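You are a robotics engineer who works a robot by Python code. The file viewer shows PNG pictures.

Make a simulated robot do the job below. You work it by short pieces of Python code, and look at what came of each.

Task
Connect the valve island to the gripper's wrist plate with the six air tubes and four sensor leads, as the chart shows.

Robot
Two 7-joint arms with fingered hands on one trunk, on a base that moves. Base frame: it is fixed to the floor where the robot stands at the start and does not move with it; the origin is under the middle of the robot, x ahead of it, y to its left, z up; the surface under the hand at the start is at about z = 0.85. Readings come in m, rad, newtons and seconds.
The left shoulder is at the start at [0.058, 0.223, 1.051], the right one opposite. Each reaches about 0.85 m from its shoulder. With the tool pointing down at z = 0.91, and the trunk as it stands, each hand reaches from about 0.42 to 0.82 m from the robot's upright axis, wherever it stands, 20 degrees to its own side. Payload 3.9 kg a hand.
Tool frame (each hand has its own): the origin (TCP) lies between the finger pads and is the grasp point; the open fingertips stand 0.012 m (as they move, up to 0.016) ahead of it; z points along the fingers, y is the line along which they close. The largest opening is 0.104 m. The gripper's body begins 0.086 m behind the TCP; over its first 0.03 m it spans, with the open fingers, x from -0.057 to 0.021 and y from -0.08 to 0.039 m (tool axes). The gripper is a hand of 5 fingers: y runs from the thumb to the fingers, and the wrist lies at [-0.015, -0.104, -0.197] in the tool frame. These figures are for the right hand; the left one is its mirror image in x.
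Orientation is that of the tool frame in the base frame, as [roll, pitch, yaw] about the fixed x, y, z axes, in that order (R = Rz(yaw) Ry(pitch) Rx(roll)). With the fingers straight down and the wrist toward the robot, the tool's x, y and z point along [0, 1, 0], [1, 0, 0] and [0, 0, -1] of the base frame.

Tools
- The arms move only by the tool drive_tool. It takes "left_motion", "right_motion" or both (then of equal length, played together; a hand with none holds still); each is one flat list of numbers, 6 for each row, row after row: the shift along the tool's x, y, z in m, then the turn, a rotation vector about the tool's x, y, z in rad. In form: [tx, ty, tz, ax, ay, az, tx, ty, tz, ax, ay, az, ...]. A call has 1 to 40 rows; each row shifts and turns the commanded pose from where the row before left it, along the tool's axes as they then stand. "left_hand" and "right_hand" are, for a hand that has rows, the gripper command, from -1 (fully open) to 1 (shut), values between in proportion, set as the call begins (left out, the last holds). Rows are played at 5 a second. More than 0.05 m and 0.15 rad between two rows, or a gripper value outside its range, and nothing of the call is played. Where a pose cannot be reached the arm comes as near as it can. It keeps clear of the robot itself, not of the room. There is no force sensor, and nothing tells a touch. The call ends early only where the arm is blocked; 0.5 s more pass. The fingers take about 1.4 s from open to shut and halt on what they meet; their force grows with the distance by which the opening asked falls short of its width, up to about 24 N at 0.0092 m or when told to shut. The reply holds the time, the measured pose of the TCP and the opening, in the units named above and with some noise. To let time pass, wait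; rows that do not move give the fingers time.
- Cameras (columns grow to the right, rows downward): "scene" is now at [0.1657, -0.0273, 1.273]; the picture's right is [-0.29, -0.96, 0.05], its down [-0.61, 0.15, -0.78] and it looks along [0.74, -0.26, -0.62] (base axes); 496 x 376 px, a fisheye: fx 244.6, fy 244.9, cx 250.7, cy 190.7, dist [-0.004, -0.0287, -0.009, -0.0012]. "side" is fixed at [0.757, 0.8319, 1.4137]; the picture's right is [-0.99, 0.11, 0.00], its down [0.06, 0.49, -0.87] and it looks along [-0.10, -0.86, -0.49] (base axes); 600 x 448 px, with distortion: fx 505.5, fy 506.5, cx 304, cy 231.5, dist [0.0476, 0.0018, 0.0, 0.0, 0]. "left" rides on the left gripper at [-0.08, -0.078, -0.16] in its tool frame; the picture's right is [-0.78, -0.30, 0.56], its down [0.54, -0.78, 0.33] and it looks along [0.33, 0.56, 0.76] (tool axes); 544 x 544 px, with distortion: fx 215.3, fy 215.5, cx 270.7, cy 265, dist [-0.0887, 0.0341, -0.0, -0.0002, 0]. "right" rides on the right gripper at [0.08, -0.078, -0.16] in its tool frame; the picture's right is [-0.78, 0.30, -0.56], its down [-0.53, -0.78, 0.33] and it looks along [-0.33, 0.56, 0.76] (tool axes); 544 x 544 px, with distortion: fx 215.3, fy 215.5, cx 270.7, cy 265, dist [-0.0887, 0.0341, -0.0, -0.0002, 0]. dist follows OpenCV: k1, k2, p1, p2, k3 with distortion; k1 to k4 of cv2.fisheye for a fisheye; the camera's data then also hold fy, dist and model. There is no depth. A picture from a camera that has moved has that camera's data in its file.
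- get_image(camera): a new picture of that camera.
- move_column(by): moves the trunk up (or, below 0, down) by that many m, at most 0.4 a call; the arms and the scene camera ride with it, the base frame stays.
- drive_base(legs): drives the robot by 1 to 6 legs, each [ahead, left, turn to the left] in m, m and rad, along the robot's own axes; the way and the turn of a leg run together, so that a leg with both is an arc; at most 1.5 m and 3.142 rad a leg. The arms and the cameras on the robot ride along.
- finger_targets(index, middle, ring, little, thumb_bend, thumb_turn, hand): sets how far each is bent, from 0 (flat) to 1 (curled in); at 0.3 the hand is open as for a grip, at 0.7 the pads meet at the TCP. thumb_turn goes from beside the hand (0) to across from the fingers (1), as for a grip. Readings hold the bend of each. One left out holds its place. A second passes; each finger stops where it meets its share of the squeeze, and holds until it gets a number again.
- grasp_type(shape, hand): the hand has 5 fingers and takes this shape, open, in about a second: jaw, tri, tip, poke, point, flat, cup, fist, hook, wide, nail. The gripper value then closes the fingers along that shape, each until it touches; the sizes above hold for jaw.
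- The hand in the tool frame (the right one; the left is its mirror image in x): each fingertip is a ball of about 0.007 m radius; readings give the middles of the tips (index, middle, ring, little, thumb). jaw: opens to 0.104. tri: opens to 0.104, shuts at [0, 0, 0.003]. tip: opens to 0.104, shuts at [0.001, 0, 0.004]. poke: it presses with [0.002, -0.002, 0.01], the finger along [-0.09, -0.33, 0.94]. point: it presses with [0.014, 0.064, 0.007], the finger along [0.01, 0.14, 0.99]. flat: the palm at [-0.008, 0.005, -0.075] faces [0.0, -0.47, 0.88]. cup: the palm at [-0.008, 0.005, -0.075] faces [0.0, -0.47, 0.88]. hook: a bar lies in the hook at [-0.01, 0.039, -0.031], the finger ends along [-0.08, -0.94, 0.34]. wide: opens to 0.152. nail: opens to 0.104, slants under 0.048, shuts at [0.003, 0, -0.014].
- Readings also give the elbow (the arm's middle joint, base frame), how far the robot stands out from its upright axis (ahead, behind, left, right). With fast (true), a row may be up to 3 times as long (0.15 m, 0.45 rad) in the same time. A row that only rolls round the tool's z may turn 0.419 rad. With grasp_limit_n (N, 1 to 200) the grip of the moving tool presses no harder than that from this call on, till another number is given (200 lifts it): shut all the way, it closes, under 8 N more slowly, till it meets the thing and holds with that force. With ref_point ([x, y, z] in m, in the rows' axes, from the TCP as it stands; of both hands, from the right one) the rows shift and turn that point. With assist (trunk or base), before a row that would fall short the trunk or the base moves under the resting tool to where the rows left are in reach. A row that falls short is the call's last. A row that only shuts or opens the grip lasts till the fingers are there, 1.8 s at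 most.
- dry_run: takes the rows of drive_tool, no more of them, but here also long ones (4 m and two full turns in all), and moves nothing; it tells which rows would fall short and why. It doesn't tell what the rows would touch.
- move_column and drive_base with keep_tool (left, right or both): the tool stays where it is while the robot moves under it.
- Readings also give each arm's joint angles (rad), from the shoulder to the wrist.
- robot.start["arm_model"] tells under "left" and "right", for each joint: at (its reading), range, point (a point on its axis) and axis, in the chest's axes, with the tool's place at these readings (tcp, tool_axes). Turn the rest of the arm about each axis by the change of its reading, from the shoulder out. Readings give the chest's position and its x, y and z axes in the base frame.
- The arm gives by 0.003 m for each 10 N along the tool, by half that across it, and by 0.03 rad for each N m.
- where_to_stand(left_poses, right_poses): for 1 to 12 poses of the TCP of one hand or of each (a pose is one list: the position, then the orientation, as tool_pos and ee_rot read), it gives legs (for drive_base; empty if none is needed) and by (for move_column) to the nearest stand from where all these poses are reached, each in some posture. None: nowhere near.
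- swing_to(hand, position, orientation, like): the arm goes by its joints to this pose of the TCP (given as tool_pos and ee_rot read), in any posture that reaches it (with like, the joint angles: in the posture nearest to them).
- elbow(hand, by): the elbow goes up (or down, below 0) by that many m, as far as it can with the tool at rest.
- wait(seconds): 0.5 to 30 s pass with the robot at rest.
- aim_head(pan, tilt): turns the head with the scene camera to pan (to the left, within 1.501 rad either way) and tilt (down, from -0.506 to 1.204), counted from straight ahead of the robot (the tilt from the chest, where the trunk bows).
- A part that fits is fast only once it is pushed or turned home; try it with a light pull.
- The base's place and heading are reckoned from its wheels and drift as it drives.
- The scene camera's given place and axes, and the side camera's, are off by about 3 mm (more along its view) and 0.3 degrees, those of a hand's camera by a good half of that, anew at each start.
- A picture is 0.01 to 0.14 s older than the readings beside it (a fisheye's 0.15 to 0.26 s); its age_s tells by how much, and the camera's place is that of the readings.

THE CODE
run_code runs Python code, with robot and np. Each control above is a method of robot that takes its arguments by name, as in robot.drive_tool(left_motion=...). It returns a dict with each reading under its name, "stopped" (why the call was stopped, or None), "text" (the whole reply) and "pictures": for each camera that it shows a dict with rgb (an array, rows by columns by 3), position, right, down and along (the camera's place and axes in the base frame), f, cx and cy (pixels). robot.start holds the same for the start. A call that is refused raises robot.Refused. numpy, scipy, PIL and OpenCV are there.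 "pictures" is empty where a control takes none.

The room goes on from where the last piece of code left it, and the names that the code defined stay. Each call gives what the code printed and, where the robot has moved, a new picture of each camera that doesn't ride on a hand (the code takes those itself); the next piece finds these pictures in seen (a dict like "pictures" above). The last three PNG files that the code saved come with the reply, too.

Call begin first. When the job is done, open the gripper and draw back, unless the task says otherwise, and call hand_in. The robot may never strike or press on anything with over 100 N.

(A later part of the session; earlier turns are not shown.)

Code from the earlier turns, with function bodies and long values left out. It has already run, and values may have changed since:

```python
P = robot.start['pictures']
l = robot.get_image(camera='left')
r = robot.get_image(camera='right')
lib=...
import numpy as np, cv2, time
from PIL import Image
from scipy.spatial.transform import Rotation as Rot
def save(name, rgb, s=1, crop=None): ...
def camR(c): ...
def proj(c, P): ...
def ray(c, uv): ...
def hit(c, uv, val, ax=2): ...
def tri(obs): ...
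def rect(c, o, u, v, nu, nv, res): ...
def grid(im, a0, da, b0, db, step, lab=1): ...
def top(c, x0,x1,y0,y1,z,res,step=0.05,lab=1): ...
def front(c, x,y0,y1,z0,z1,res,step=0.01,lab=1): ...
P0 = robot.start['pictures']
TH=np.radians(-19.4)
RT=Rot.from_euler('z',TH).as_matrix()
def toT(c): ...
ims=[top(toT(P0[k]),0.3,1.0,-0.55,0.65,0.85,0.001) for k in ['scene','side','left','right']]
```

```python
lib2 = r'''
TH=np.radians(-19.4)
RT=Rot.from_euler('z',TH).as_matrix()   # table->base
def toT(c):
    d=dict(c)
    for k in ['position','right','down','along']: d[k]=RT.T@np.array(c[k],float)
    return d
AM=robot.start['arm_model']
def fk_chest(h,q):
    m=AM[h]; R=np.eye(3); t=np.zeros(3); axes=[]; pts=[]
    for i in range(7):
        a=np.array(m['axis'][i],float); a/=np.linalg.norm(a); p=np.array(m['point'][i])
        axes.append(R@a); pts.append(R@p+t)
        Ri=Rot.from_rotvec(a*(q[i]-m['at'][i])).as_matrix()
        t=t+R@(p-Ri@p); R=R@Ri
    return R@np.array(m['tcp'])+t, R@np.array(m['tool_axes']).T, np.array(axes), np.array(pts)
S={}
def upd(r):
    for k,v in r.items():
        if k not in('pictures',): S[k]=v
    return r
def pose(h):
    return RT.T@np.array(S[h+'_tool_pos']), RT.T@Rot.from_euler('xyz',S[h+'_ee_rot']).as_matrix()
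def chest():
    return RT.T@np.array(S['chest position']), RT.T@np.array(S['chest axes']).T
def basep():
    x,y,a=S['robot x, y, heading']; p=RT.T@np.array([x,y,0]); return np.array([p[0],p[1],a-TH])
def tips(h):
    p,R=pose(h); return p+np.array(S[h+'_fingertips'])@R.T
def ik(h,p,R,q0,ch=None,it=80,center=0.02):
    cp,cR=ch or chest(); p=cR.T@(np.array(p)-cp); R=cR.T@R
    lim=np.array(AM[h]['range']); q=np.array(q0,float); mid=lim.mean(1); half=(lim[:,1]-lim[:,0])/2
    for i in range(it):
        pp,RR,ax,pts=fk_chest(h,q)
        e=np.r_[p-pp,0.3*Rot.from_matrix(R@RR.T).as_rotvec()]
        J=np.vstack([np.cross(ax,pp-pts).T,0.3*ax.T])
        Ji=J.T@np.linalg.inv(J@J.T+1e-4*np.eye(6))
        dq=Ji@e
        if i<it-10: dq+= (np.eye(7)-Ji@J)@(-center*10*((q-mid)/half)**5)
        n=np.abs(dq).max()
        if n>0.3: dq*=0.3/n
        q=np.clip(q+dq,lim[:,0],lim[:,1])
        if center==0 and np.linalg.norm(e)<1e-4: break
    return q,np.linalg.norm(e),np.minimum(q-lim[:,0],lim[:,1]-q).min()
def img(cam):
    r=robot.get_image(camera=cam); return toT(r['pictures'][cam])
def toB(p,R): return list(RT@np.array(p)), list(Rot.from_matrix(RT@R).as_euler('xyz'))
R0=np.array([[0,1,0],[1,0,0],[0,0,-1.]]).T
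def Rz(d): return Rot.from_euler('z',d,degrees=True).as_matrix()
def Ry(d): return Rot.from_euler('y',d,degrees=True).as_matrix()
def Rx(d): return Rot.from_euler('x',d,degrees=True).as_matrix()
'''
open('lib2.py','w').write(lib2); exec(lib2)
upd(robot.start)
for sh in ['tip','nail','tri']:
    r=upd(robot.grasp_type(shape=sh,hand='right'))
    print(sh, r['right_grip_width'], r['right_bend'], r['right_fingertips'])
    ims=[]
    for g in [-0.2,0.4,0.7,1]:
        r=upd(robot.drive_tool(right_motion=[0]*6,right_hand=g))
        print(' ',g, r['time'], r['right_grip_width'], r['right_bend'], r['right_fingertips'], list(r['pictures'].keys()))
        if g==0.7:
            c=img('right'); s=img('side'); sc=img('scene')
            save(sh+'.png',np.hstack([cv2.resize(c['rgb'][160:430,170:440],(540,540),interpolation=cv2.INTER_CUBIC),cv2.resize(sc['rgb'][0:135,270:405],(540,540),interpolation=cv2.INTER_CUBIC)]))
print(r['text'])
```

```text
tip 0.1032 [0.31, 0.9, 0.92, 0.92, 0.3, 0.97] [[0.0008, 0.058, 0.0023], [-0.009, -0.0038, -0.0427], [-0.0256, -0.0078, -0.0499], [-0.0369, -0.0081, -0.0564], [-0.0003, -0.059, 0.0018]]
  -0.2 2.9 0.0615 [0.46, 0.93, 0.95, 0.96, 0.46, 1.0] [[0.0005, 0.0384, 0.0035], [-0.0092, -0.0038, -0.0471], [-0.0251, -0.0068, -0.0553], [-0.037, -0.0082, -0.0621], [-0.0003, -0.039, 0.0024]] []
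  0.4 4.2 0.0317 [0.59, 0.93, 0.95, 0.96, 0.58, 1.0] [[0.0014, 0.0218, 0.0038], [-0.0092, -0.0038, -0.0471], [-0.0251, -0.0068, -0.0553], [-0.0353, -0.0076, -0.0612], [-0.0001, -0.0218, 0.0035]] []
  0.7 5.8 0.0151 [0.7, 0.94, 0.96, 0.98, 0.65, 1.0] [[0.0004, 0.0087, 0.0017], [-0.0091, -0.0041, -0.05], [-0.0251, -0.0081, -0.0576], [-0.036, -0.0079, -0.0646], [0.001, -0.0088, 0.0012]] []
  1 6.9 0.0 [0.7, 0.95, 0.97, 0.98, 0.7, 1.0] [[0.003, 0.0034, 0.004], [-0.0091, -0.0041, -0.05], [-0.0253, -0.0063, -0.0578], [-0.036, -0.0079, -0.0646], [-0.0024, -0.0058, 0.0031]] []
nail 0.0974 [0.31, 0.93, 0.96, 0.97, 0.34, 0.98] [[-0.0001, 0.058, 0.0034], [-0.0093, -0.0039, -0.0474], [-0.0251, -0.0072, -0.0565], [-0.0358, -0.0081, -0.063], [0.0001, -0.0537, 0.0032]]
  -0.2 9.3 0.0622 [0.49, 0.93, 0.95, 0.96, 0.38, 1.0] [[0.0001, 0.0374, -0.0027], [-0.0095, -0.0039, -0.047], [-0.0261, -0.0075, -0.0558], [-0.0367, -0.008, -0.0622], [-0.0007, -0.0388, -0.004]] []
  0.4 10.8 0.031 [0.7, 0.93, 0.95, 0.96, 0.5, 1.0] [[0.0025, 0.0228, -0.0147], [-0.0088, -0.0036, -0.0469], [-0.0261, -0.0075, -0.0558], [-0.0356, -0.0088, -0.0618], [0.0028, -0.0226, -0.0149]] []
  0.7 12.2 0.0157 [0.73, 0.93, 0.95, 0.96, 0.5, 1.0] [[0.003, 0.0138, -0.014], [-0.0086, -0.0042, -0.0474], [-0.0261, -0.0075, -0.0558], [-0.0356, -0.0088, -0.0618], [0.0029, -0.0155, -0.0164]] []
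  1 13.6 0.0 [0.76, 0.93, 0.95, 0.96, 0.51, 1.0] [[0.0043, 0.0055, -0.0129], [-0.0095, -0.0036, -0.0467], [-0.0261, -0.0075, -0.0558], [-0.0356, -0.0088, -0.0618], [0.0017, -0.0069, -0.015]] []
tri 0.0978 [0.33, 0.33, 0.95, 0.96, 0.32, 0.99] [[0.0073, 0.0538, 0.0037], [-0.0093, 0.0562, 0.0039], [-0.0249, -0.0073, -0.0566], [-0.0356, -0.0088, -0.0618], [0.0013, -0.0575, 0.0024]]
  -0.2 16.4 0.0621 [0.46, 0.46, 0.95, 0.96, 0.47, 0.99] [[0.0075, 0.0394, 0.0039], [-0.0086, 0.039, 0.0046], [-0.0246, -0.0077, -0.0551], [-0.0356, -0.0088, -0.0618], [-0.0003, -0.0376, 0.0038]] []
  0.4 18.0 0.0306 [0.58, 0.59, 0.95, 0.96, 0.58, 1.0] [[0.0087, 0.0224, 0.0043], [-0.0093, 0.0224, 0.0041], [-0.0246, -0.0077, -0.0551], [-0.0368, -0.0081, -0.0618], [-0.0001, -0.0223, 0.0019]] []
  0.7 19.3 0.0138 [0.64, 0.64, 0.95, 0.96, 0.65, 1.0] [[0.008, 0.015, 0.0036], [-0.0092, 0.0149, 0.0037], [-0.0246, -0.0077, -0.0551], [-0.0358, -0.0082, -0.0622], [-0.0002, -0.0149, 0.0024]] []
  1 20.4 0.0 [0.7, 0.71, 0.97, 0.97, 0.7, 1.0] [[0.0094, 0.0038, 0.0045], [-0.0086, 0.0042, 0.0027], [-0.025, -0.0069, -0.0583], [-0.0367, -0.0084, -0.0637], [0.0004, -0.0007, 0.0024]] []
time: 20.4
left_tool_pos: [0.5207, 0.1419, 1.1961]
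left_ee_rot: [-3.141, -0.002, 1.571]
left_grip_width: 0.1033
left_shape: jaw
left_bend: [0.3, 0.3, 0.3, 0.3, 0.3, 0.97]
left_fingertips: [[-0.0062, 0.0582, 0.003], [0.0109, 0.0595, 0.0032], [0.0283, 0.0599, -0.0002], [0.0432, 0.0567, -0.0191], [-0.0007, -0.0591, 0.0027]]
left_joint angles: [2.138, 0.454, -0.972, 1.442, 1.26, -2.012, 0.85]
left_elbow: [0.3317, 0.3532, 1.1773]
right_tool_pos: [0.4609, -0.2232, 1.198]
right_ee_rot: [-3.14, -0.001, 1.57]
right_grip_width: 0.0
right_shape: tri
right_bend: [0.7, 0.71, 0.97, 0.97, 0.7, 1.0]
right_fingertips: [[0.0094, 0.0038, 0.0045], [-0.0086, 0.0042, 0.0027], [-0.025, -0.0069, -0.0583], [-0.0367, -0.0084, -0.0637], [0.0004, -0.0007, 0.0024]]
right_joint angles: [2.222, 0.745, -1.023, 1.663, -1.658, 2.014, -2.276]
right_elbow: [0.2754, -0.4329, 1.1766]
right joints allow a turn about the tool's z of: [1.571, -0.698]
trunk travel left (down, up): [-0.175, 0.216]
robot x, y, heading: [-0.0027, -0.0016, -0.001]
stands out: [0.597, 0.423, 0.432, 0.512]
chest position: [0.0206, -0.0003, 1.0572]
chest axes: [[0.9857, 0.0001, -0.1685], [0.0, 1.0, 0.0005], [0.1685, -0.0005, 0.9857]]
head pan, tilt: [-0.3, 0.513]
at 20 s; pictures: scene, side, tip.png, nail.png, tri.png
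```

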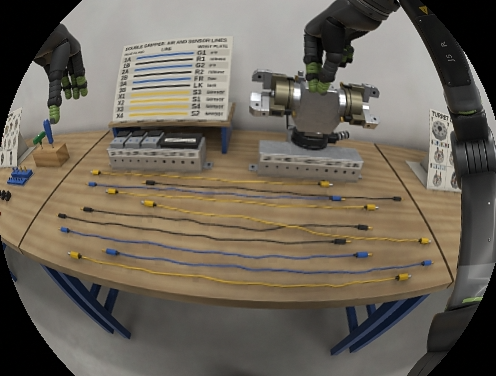

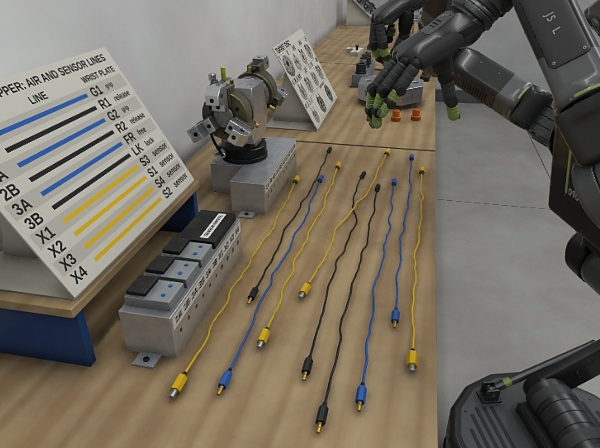

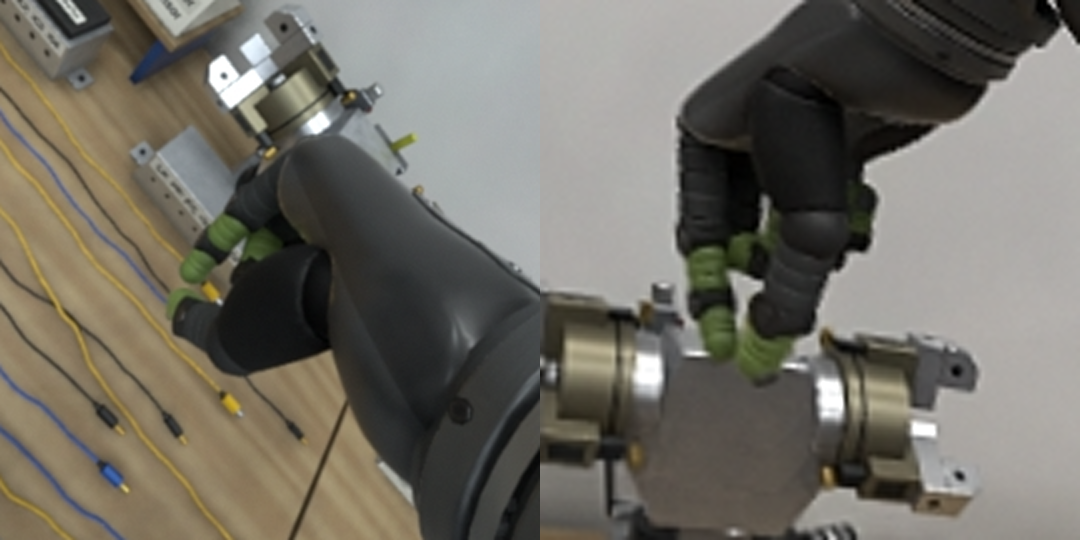

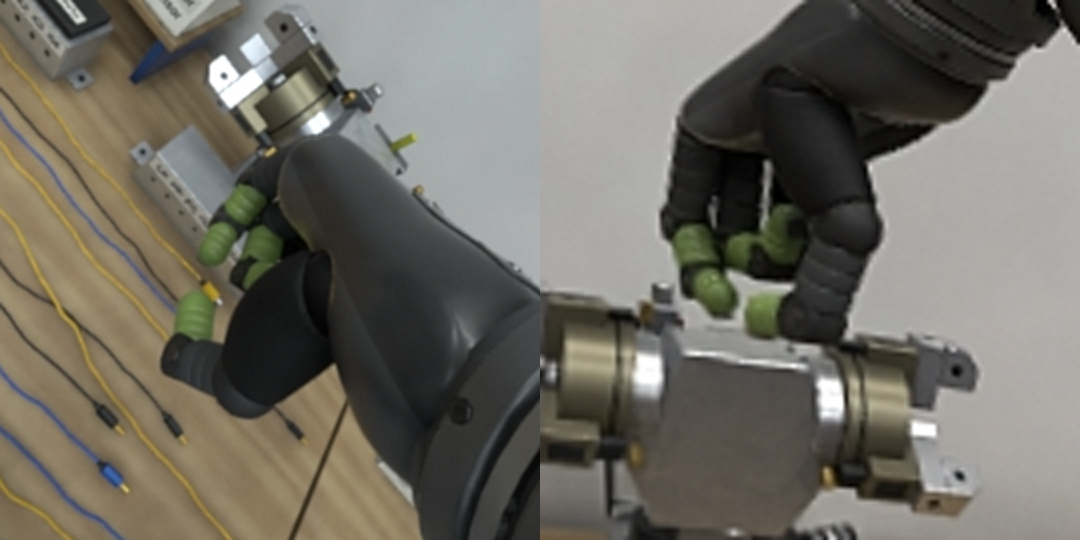

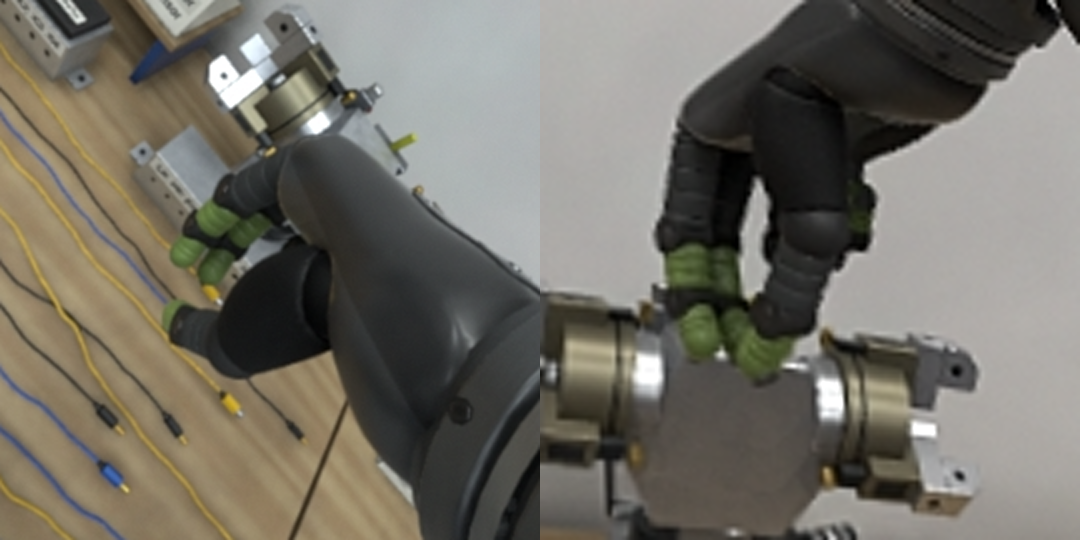

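```python
c=toT(P0['scene'])
for uv in [(388,1010),(338,995),(1000,1058),(1060,1050)]: print(hit(c,np.array(uv)/3,0.0))
def chest_at(bu,bv,bh=0,dz=0):
    Rb=Rz(bh); return np.array([bu,bv,0])+Rb@np.array([0.0233,0.001,1.0572+dz]), Rb@Ry(9.7)
def Rplug(h,yaw,tilt=30,roll=0):
    # plug points along yaw (deg, T frame), index side forward
    B=Rz(-90)@R0 if h=='right' else Rz(90)@R0
    return Rz(yaw)@Rx(roll)@Ry(-tilt)@B
rng=np.random.default_rng(0)
def ikall(h,p,R,ch,n=12):
    lim=np.array(AM[h]['range']); out=[]
    for i in range(n):
        q0=np.array(AM[h]['at']) if i==0 else rng.uniform(lim[:,0],lim[:,1])
        q,e,m=ik(h,p,R,q0,ch)
        if e<2e-3: out.append((m,q))
    out.sort(key=lambda a:-a[0]); return out
for bu,bv,dz in [(0.08,0.45,0),(0.08,0.55,0),(0.08,0.45,0.1),(0.0,0.45,0.1)]:
    ch=chest_at(bu,bv,0,dz); print('base',bu,bv,dz)
    for nm,p,R in [('pick back',[0.74,0.57,0.857],Rplug('right',90)),('pick front',[0.41,0.44,0.857],Rplug('right',90)),('pick mid',[0.52,0.57,0.857],Rplug('right',90)),('ins 1A',[0.75,0.48,0.885],Rplug('right',0)),('ins X4',[0.75,0.21,0.885],Rplug('right',0))]:
        q,e,m=ik('right',p,R,AM['right']['at'],ch); print('  ',nm,np.round(q,2),round(e,4),round(m,2))
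```

```text
[0.4412 0.6304 0.    ]
[0.4392 0.7403 0.    ]
[ 0.4502 -0.4549  0.    ]
[ 0.4501 -0.574   0.    ]
base 0.08 0.45 0
   pick back [ 1.73  0.12 -1.67  1.18 -2.01  0.78 -1.7 ] 0.0 0.53
   pick front [ 1.68  0.67 -1.69  2.51 -2.53  1.43 -0.9 ] 0.0708 0.0
   pick mid [ 1.8   0.26 -1.73  2.06 -2.4   1.2  -0.95] 0.0 0.46
   ins 1A [ 1.85 -0.34 -1.91  0.62 -1.96  1.72 -0.48] 0.0 0.06
   ins X4 [ 1.99  0.45 -1.99  1.41 -2.05  1.59 -0.42] 0.0 0.41
base 0.08 0.55 0
   pick back [ 1.7   0.4  -1.61  1.37 -2.    0.79 -1.81] 0.0 0.8
   pick front [ 1.14  1.27 -1.14  2.51 -2.41  1.16 -1.42] 0.1293 0.0
   pick mid [ 1.61  0.62 -1.56  2.26 -2.42  1.22 -1.19] 0.0 0.25
   ins 1A [ 1.97 -0.01 -2.    1.09 -1.89  1.67 -0.34] 0.0 0.34
   ins X4 [ 1.95  0.69 -1.92  1.45 -2.18  1.53 -0.58] 0.0 0.48
base 0.08 0.45 0.1
   pick back [ 1.56  0.09 -1.72  1.08 -2.17  0.65 -1.64] 0.0 0.49
   pick front [ 1.1   0.71 -1.6   2.51 -2.86  1.39 -1.16] 0.0383 0.0
   pick mid [ 1.53  0.26 -1.8   1.97 -2.69  1.17 -0.95] 0.0 0.18
   ins 1A [ 1.63 -0.39 -1.92  0.5  -2.11  1.61 -0.44] 0.0 0.01
   ins X4 [ 1.79  0.43 -2.    1.36 -2.19  1.51 -0.32] 0.0 0.5
base 0.0 0.45 0.1
   pick back [ 1.51 -0.31 -1.46  0.13 -1.6   0.58 -2.63] 0.0016 0.09
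   pick front [ 1.08  0.71 -1.39  2.3  -2.78  1.21 -1.38] 0.0 0.09
   pick mid [ 1.51  0.26 -1.71  1.72 -2.58  0.99 -1.18] 0.0 0.29
   ins 1A [ 1.57 -0.4  -1.85  0.03 -2.22  1.44 -0.7 ] 0.108 0.0
   ins X4 [ 1.7   0.23 -1.94  0.83 -2.17  1.36 -0.6 ] 0.0 0.63
at 20 s; pictures: none, as the robot has not moved
```

```python
lib3 = r'''
def chest_at(bu,bv,bh=0,dz=0):
    Rb=Rz(bh); return np.array([bu,bv,0])+Rb@np.array([0.0233,0.001,1.0572+dz]), Rb@Ry(9.7)
def Rplug(h,yaw,tilt=30,roll=0):
    B=Rz(-90)@R0 if h=='right' else Rz(90)@R0
    return Rz(yaw)@Rx(roll)@Ry(-tilt)@B
rng=np.random.default_rng(0)
def ikall(h,p,R,ch=None,n=12):
    lim=np.array(AM[h]['range']); out=[]
    for i in range(n):
        q0=np.array(S[h+'_joint angles']) if i==0 else rng.uniform(lim[:,0],lim[:,1])
        q,e,m=ik(h,p,R,q0,ch)
        if e<2e-3: out.append((m,q))
    out.sort(key=lambda a:-a[0]); return out
def mkrows(p0,Ra,way,step=0.03,astep=0.12):
    rows=[]
    for p1,Rb in way:
        p1=np.array(p1,float); rv=Rot.from_matrix(Ra.T@Rb).as_rotvec()
        n=max(1,int(np.ceil(max(np.linalg.norm(p1-p0)/step,np.linalg.norm(rv)/astep))))
        R=Ra
        for i in range(n):
            rows.append(np.r_[R.T@(p1-p0)/n, rv/n]); R=R@Rot.from_rotvec(rv/n).as_matrix()
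        p0,Ra=p1,Rb
    return rows
def perr(h,p,R):
    p1,R1=pose(h); return (p1-p)*1000, np.degrees(Rot.from_matrix(R1@R.T).as_rotvec())
def go(h,p=None,R=None,g=None,step=0.03,astep=0.12,via=[],verbose=True,**kw):
    p0,Ra=pose(h)
    if p is None: p=p0
    if R is None: R=Ra
    p=np.array(p,float)
    rows=mkrows(p0,Ra,list(via)+[(p,R)],step,astep)
    for i in range(0,len(rows),40):
        a={h+'_motion':[float(x) for x in np.concatenate(rows[i:i+40])]}
        if g is not None and i==0: a[h+'_hand']=g
        r=upd(robot.drive_tool(**a,**kw))
        if r['stopped']: print('STOPPED',r['stopped']); break
    e,ea=perr(h,p,R)
    if verbose: print(h,'at',pose(h)[0],'err mm',np.round(e,1),'deg',np.round(ea,1),'w',S[h+'_grip_width'])
    return r
def dry(h,p,R,via=[]):
    p0,Ra=pose(h); rows=mkrows(p0,Ra,list(via)+[(np.array(p),R)],0.05,0.15)
    return robot.dry_run(**{h+'_motion':[float(x) for x in np.concatenate(rows[:40])]})['text']
def base_to(u,v,hd=0,**kw):
    b=basep(); d=Rot.from_euler('z',-b[2]).as_matrix()@np.array([u-b[0],v-b[1],0]); t=np.radians(hd)-b[2]
    legs=[]
    if abs(t)>0.03:
        d2=Rot.from_euler('z',-t).as_matrix()@d
        legs=[[0,0,float(t)],[float(d2[0]),float(d2[1]),0]]
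    else: legs=[[float(d[0]),float(d[1]),float(t)]]
    r=upd(robot.drive_base(legs=legs,**kw)); print('base',basep(),r['stopped']); return r
CAMP={'right':np.array([0.08,-0.078,-0.16]),'left':np.array([-0.08,-0.078,-0.16])}
'''
open('lib3.py','w').write(lib3); exec(lib3)
r=upd(robot.grasp_type(shape='tip',hand='right'))
r=upd(robot.grasp_type(shape='tip',hand='left'))
r=base_to(0.0,0.0,0)
print(r['text'])
print(pose('left'),pose('right'))
```

```text
base [0.0026 0.0017 0.0016] None
time: 25.5
left_tool_pos: [0.5408, -0.036, 1.1966]
left_ee_rot: [-3.14, -0.002, 1.235]
left_grip_width: 0.1041
left_shape: tip
left_bend: [0.3, 0.93, 0.95, 0.96, 0.3, 0.97]
left_fingertips: [[-0.0006, 0.0583, 0.0013], [0.0093, -0.0039, -0.0475], [0.0245, -0.0064, -0.055], [0.0352, -0.0075, -0.0618], [0.0006, -0.0597, 0.0018]]
left_joint angles: [2.138, 0.456, -0.97, 1.443, 1.262, -2.012, 0.852]
left_elbow: [0.4305, 0.2246, 1.1793]
right_tool_pos: [0.3626, -0.3606, 1.1978]
right_ee_rot: [-3.141, -0.003, 1.235]
right_grip_width: 0.0975
right_shape: tip
right_bend: [0.3, 0.93, 0.95, 0.96, 0.35, 0.97]
right_fingertips: [[-0.0003, 0.0586, 0.0021], [-0.0092, -0.0036, -0.0475], [-0.0249, -0.0065, -0.0554], [-0.0363, -0.0083, -0.062], [0.0007, -0.0603, 0.0009]]
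right_joint angles: [2.224, 0.745, -1.023, 1.662, -1.658, 2.016, -2.278]
right_elbow: [0.1207, -0.4996, 1.179]
trunk travel left (down, up): [-0.175, 0.216]
robot x, y, heading: [0.003, 0.0007, -0.337]
stands out: [0.587, 0.424, 0.432, 0.513]
chest position: [0.0215, -0.0061, 1.0566]
chest axes: [[0.9306, -0.3251, -0.1681], [0.3299, 0.944, 0.0008], [0.1585, -0.0562, 0.9858]]
head pan, tilt: [-0.3, 0.513]
(array([0.5221, 0.1457, 1.1966]), array([[-0.0028,  1.    , -0.0016],
       [ 1.    ,  0.0028,  0.002 ],
       [ 0.002 , -0.0016, -1.    ]])) (array([ 0.4618, -0.2197,  1.1978]), array([[-0.0028,  1.    , -0.0006],
       [ 1.    ,  0.0028,  0.003 ],
       [ 0.003 , -0.0006, -1.    ]]))
at 26 s; pictures: scene, side
```

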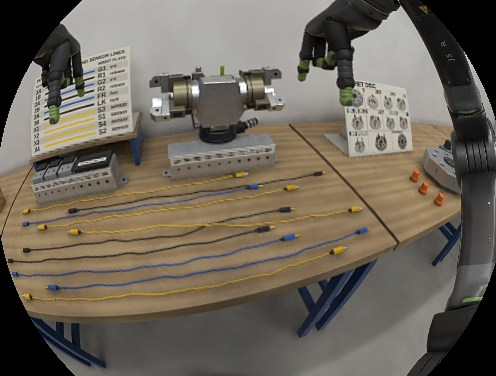

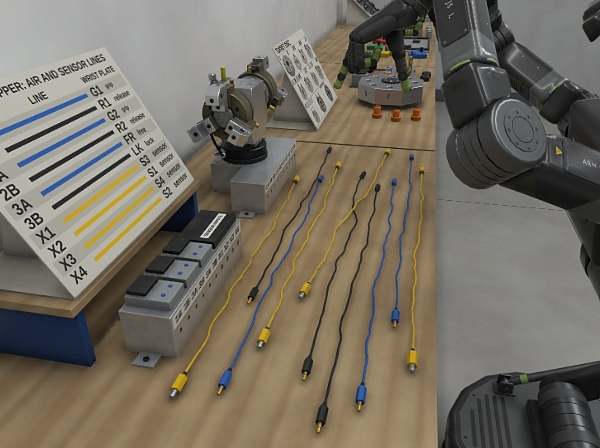

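```python
R=Rz(-30)@Ry(-35)@R0; p=[0.68,0.0,0.96]
print(dry('left',p,R))
print(ik('left',p,R,S['left_joint angles']))
```

```text
every row is in reach
left fingertips at the last pose, as now bent (base frame): [[0.671, -0.264, 0.993], [0.627, -0.197, 0.998], [0.635, -0.181, 1.003], [0.64, -0.17, 1.008], [0.609, -0.19, 0.925]]
(array([ 1.434 ,  0.4414, -1.0983,  1.5893,  0.5986, -0.8163,  0.6843]), np.float64(3.009924141383427e-16), np.float64(0.8427805295613464))
at 29 s; pictures: scene, side
```

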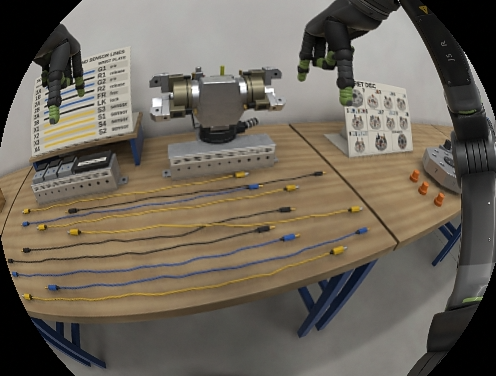

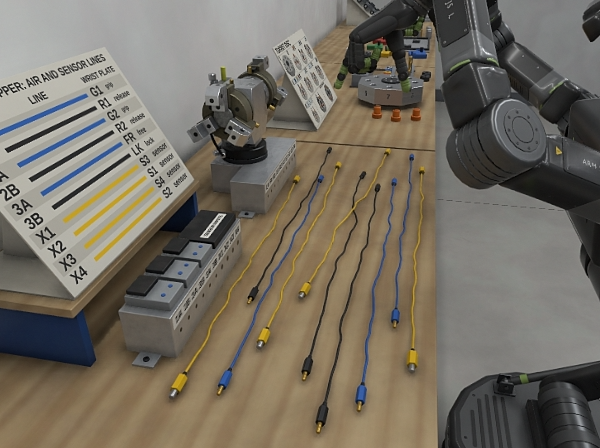

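```python
r=go('left',p,R,g=0.7); print(r['text'].split('right_tool')[0])
c1=img('left'); save('a.png',c1['rgb'],2)
save('b.png',front(c1,0.768,-0.33,0.03,0.84,0.95,0.0003,0.01,2))
```

```text
left at [ 0.6781 -0.0007  0.9625] err mm [-1.9 -0.7  2.5] deg [0.2 0.1 0.1] w 0.0146
time: 34.3
left_tool_pos: [0.6394, -0.2259, 0.9625]
left_ee_rot: [2.533, -0.002, 0.71]
left_grip_width: 0.0146
left_shape: tip
left_bend: [0.64, 0.93, 0.95, 0.96, 0.64, 1.0]
left_fingertips: [[-0.0002, 0.0147, 0.0047], [0.0084, -0.0028, -0.0466], [0.0245, -0.0064, -0.055], [0.0352, -0.0075, -0.0618], [-0.0003, -0.016, 0.002]]
left_joint angles: [1.52, 0.475, -1.204, 1.611, 0.607, -0.794, 0.784]
left_elbow: [0.4531, 0.2198, 0.9913]
at 36 s; pictures: scene, side, a.png, b.png
```

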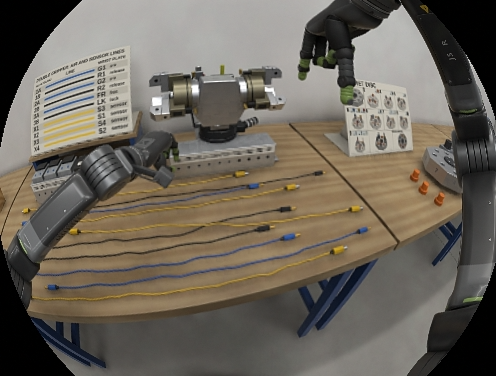

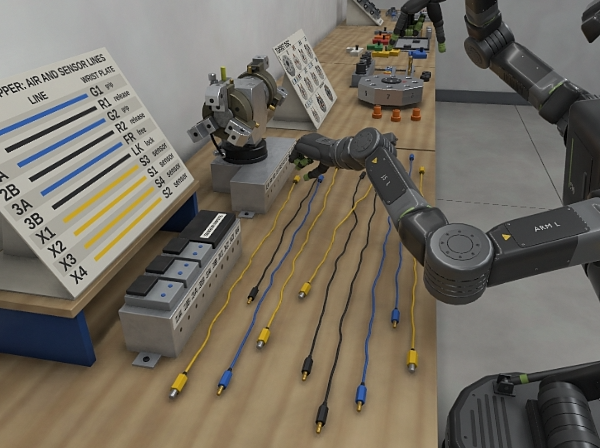

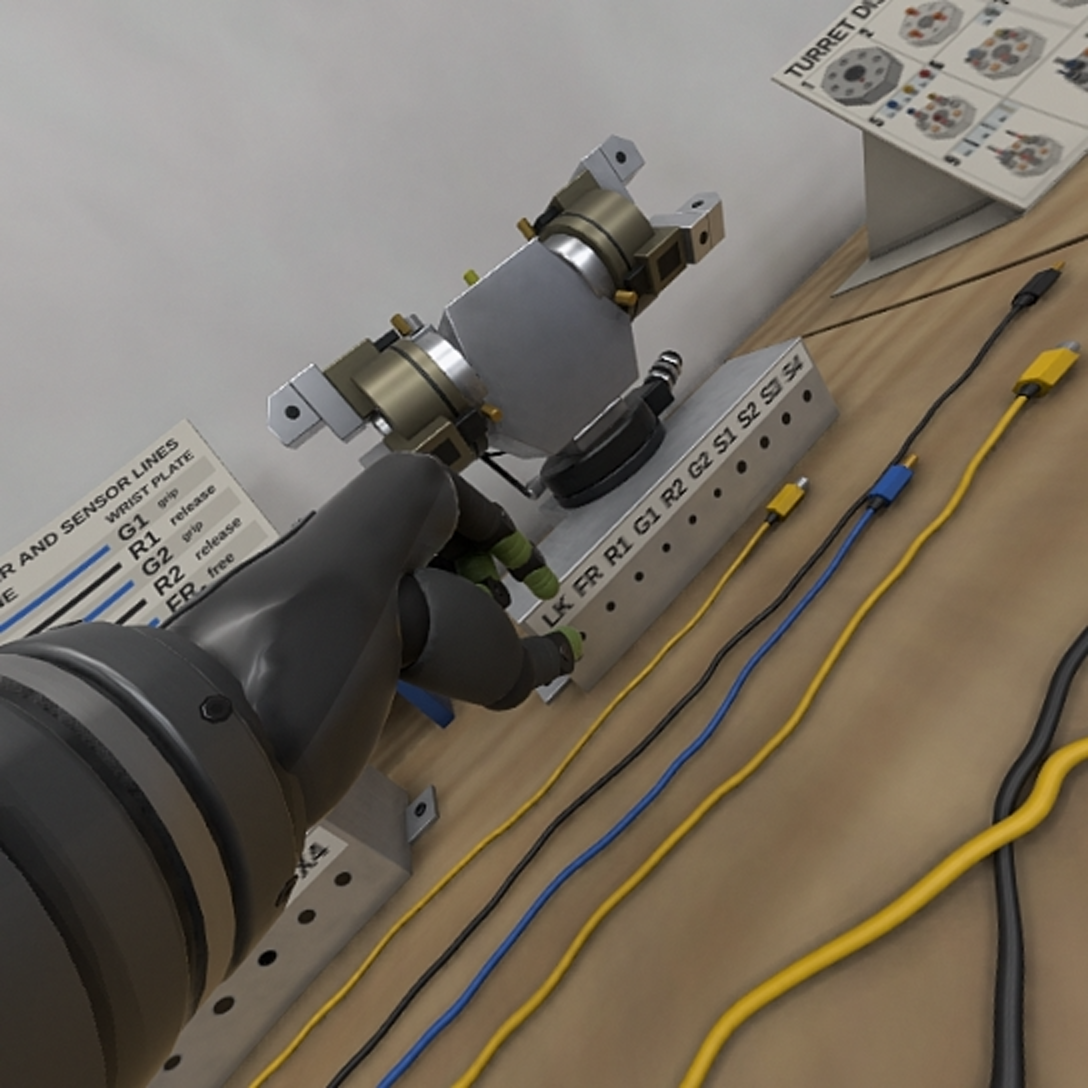

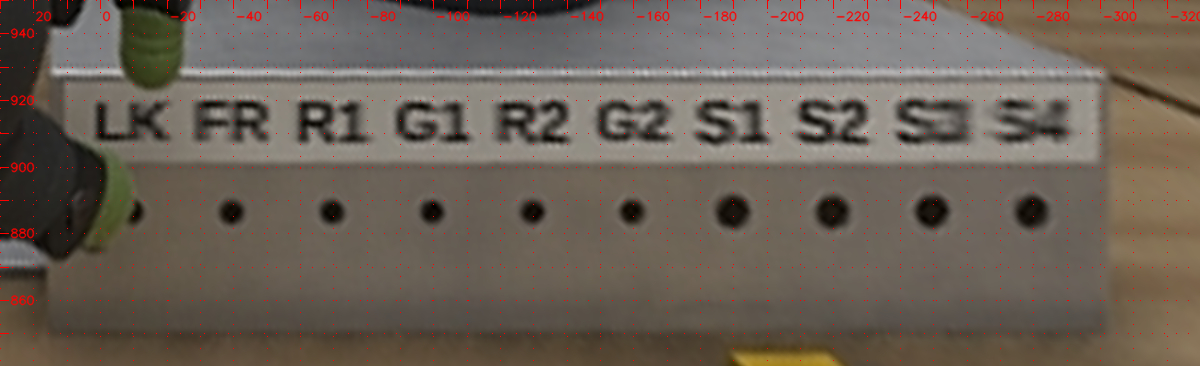

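```python
for i in range(3): go('left',p,R)
go('left',[0.55,0.10,1.03],Rplug('left',-90,20))
print(S['left_joint angles'],S['left_elbow'])
for bu,bv in [(0.05,-0.30),(0.08,-0.25),(0.05,-0.2)]:
    ch=chest_at(bu,bv,0,0); print('base',bu,bv)
    for nm,pp,RR in [('K2',[0.575,-0.26,0.857],Rplug('left',-90)),('K1',[0.70,-0.43,0.857],Rplug('left',-90)),('B2',[0.485,-0.23,0.857],Rplug('left',-90)),('B3',[0.445,-0.42,0.857],Rplug('left',-90)),('LK',[0.75,-0.01,0.885],Rplug('left',0)),('S4',[0.75,-0.28,0.885],Rplug('left',0))]:
        q,e,m=ik('left',pp,RR,S['left_joint angles'],ch); print('  ',nm,np.round(q,2),round(e,4),round(m,2))
```

```text
left at [0.6815 0.0002 0.96  ] err mm [ 1.5  0.2 -0. ] deg [-0.5 -0.2  0.1] w 0.0146
left at [ 0.6793 -0.0005  0.9601] err mm [-0.7 -0.5  0.1] deg [0.2 0.1 0.1] w 0.0146
left at [0.6792 0.0004 0.9598] err mm [-0.8  0.4 -0.2] deg [ 0.  -0.3 -0.4] w 0.0146
left at [0.5509 0.0996 1.0288] err mm [ 0.9 -0.4 -1.2] deg [0.  0.2 0.4] w 0.0147
[1.723, 0.667, -1.025, 1.815, 1.232, -1.531, 1.183] [0.4486, 0.2832, 1.0578]
base 0.05 -0.3
   K2 [ 1.33  0.71 -1.17  2.02  0.85 -1.16  1.45] 0.0 0.49
   K1 [ 1.5   0.08 -1.27  1.2   0.85 -1.02  1.31] 0.0 0.48
   B2 [ 1.25  0.9  -1.16  2.37  0.79 -1.23  1.6 ] 0.0 0.14
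   B3 [ 1.45  0.22 -1.44  2.18  0.59 -1.54  2.02] 0.0 0.34
   LK [ 1.53  0.51 -1.22  1.28  0.5  -1.79  2.29] 0.0 0.21
   S4 [ 1.64 -0.24 -1.3   0.63  0.47 -1.82  2.45] 0.0 0.16
base 0.08 -0.25
   K2 [ 1.35  0.58 -1.24  2.08  0.75 -1.26  1.62] 0.0 0.43
   K1 [ 1.51 -0.01 -1.32  1.2   0.79 -1.05  1.44] 0.0 0.39
   B2 [ 1.32  0.72 -1.27  2.43  0.69 -1.38  1.79] 0.0 0.09
   B3 [ 1.48  0.04 -1.5   2.1   0.58 -1.61  2.13] 0.0 0.39
   LK [ 1.61  0.49 -1.38  1.41  0.64 -1.88  2.48] 0.0 0.13
   S4 [ 1.66 -0.34 -1.37  0.6   0.55 -1.86  2.53] 0.0 0.06
base 0.05 -0.2
   K2 [ 1.39  0.41 -1.27  1.9   0.73 -1.25  1.6 ] 0.0 0.62
   K1 [ 1.58 -0.23 -1.37  0.81  0.9  -0.92  1.32] 0.0 0.17
   B2 [ 1.37  0.54 -1.31  2.26  0.67 -1.39  1.8 ] 0.0 0.26
   B3 [ 1.48 -0.08 -1.48  1.87  0.57 -1.53  2.04] 0.0 0.32
   LK [ 1.58  0.29 -1.28  1.18  0.51 -1.87  2.4 ] 0.0 0.13
   S4 [ 1.69 -0.4  -1.31  0.33  0.48 -1.78  2.48] 0.1957 0.0
at 44 s; pictures: scene, side
```

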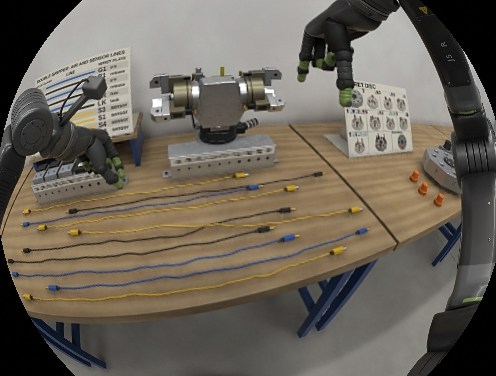

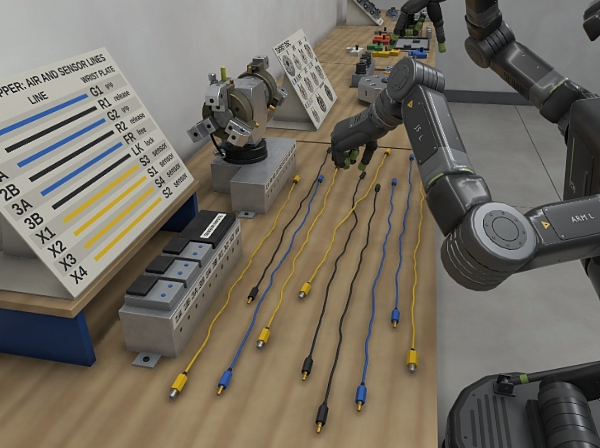

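```python
base_to(0.05,-0.30,0)
go('left',[0.575,-0.26,0.93],Rplug('left',-90,25),g=0.5)
print(S['left_joint angles'],S['left_elbow'])
def mv(h,dp,rv=[0,0,0],n=1,**kw):
    # relative move given in T frame (m, deg)
    p0,Ra=pose(h); dp=np.array(dp,float); w=Ra.T@np.radians(np.array(rv,float)); rows=[]; R=Ra
    for i in range(n):
        rows+=list(R.T@dp/n)+list(w/n); R=R@Rot.from_rotvec(w/n).as_matrix()
    r=upd(robot.drive_tool(**{h+'_motion':[float(x) for x in rows]},**kw))
    if r['stopped']: print('STOPPED',r['stopped'])
    return r
L=[]
def blob(c,uv,rad=8):
    g=c['rgb'].astype(np.float32).mean(2); return cv2.getRectSubPix(g,(2*rad+1,2*rad+1),tuple(map(float,uv)))
c0=img('left'); uv0=proj(c0,[0.575,-0.26,0.856]); print(uv0)
def shift(c0,c,uv,rad=20):
    a=blob(c0,uv,rad); b=blob(c,uv,rad); M=np.eye(2,3,dtype=np.float32)
    _,M=cv2.findTransformECC(a,b,M,cv2.MOTION_TRANSLATION,(3,100,1e-5),None,3); return M[:,2]
for d in [[0,0,0]]*4+[[0.0005,0,0]]*4+[[-0.0005,0,0]]*4:
    mv('left',d); c=img('left'); p1,R1=pose('left')
    print(d,np.round(p1*1000,1),np.round(np.degrees(Rot.from_matrix(R1@Rplug('left',-90,25).T).as_rotvec()),2),'cam',np.round(c['position']*1000,1),'img',shift(c0,c,uv0),'pred',proj(c,[0.575,-0.26,0.856])-uv0)
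save('a.png',c['rgb'],2)
```

```text
base [ 0.0547 -0.3088  0.0036] None
left at [ 0.5739 -0.2584  0.929 ] err mm [-1.1  1.6 -1. ] deg [ 0.1  0.  -0.4] w 0.025
[1.487, 0.658, -1.094, 2.016, 1.004, -1.377, 1.391] [0.3864, -0.024, 0.9929]
[284.9886 326.3254]
[0, 0, 0] [ 574.2 -258.1  928.9] [ 0.19  0.13 -0.36] cam [ 495.9 -264.5 1107. ] img [0.015  0.0166] pred [0.0602 0.0533]
[0, 0, 0] [ 574.1 -258.1  928.8] [ 0.19  0.13 -0.36] cam [ 495.9 -264.5 1107. ] img [0.0291 0.0114] pred [0.0599 0.0529]
[0, 0, 0] [ 574.2 -258.1  928.8] [ 0.19  0.13 -0.36] cam [ 495.9 -264.5 1107. ] img [0.0255 0.0001] pred [0.0599 0.0529]
[0, 0, 0] [ 574.1 -258.1  928.8] [ 0.19  0.13 -0.36] cam [ 495.9 -264.5 1107. ] img [ 0.0273 -0.0005] pred [0.0599 0.0529]
[0.0005, 0, 0] [ 572.4 -258.7  927.9] [ 0.19  0.13 -0.36] cam [ 496.  -264.2 1106.6] img [0.2232 0.0562] pred [ 0.0382 -0.2303]
[0.0005, 0, 0] [ 572.5 -258.7  927.8] [ 0.19  0.13 -0.36] cam [ 496.1 -264.3 1106.7] img [0.2276 0.0684] pred [-0.0001 -0.1347]
[0.0005, 0, 0] [ 575.9 -260.2  928.2] [ 0.19  0.13 -0.36] cam [ 496.7 -264.7 1106.3] img [0.2712 0.5603] pred [-0.0461  0.2803]
[0.0005, 0, 0] [ 576.  -260.1  928.2] [ 0.19  0.13 -0.36] cam [ 496.7 -264.7 1106.3] img [0.2662 0.5463] pred [-0.0464  0.2686]
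[-0.0005, 0, 0] [ 574.  -258.9  928.5] [ 0.19  0.13 -0.36] cam [ 496.  -265.1 1108.7] img [0.2449 0.258 ] pred [-0.2086  0.792 ]
[-0.0005, 0, 0] [ 574.1 -259.   928.3] [ 0.19  0.13 -0.36] cam [ 496.  -265.1 1108.7] img [0.214  0.2498] pred [-0.2083  0.7936]
[-0.0005, 0, 0] [ 574.3 -259.6  928.5] [ 0.08  0.13 -0.36] cam [ 496.6 -264.3 1106.7] img [0.2228 0.1553] pred [0.2557 0.0327]
[-0.0005, 0, 0] [ 573.4 -259.   929.5] [ 0.19  0.13 -0.36] cam [ 494.9 -263.5 1106.8] img [ 0.1399 -0.2242] pred [ 0.5297 -1.3714]
at 74 s; pictures: scene, side, a.png
```

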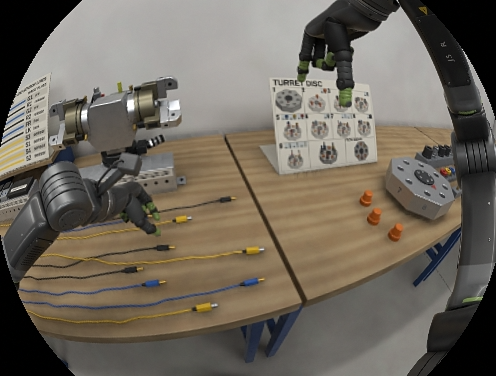

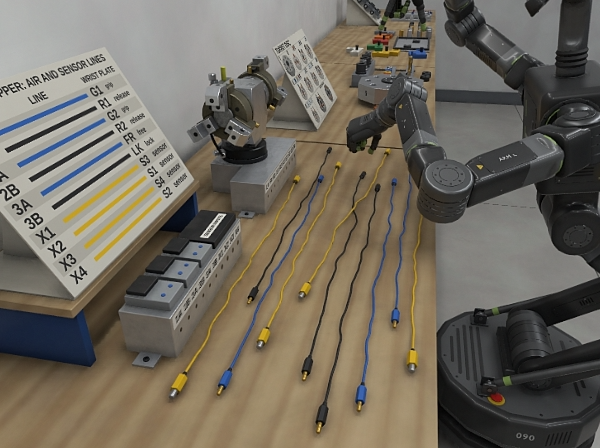

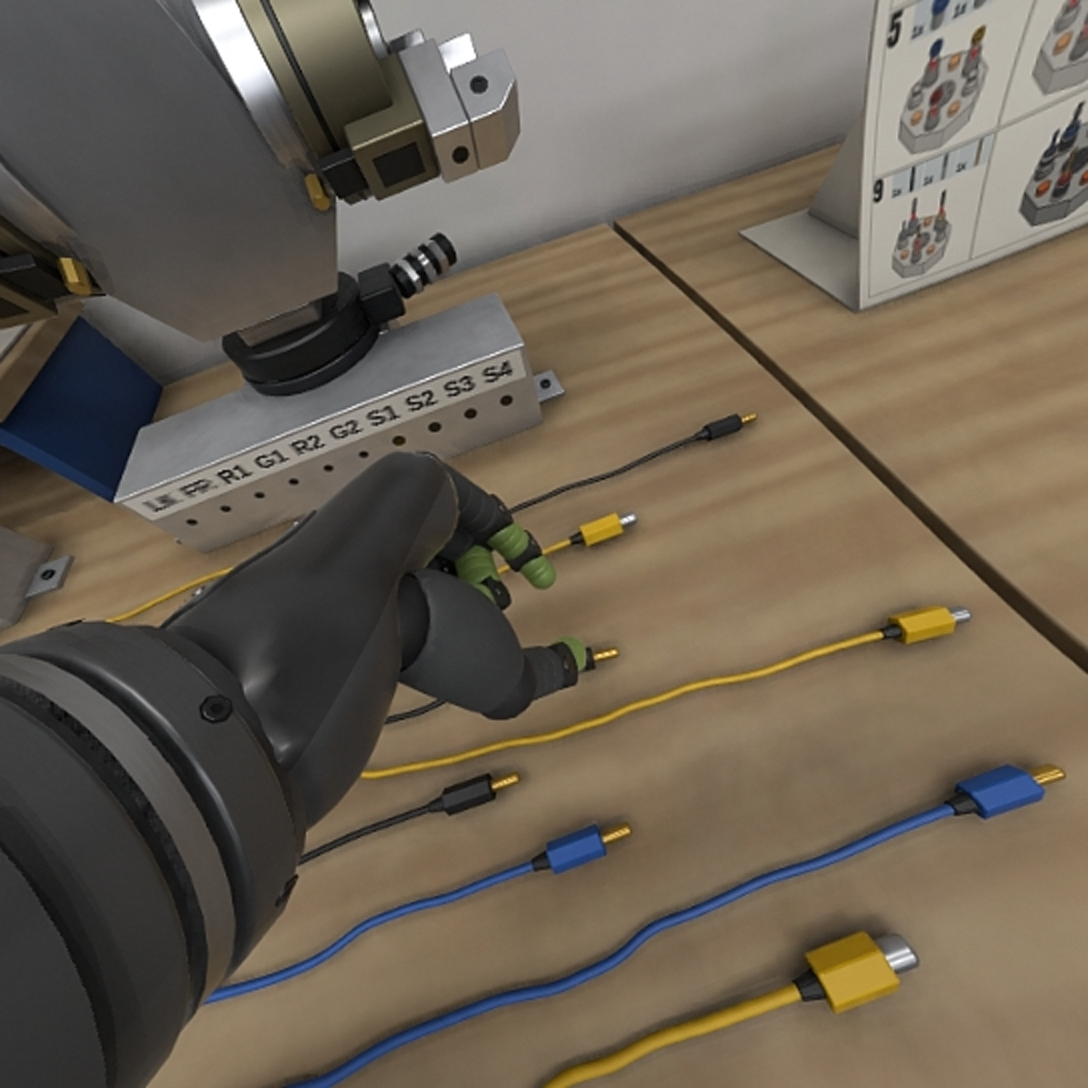

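```python
V=[]
for pp,yw,tl in [([0.575,-0.21,0.92],-90,25),([0.53,-0.12,0.92],-90,25),([0.62,-0.08,0.93],-70,25),([0.66,-0.15,0.93],-40,25),([0.69,-0.10,0.92],-10,30),([0.60,-0.20,0.96],-20,40),([0.58,-0.23,0.98],-70,30)]:
    go('left',pp,Rplug('left',yw,tl),verbose=True); c=img('left'); c['tool']=pose('left'); V.append(c)
save('a.png',np.vstack([np.hstack([v['rgb'] for v in V[0:3]]),np.hstack([v['rgb'] for v in V[3:6]])]))
save('b.png',np.vstack([front(v,0.768,-0.33,0.03,0.86,0.94,0.0004,0.01,2) for v in V]))
```

```text
left at [ 0.5762 -0.209   0.9188] err mm [ 1.2  1.  -1.2] deg [-0.4 -0.2  0.2] w 0.025
left at [ 0.5279 -0.1214  0.9208] err mm [-2.1 -1.4  0.8] deg [0.1 0.  0.3] w 0.025
left at [ 0.6205 -0.0792  0.9297] err mm [ 0.5  0.8 -0.3] deg [0.  0.3 0. ] w 0.025
left at [ 0.6618 -0.1515  0.9295] err mm [ 1.8 -1.5 -0.5] deg [ 0.  -0.5 -0.3] w 0.0251
left at [ 0.6889 -0.0989  0.9218] err mm [-1.1  1.1  1.8] deg [0.1 0.2 0. ] w 0.0251
left at [ 0.5995 -0.2     0.9594] err mm [-0.5 -0.  -0.6] deg [0.1 0.1 0.1] w 0.0251
left at [ 0.5804 -0.2298  0.979 ] err mm [ 0.4  0.2 -1. ] deg [-0.3 -0.4 -0.2] w 0.0251
at 97 s; pictures: scene, side, a.png, b.png
```

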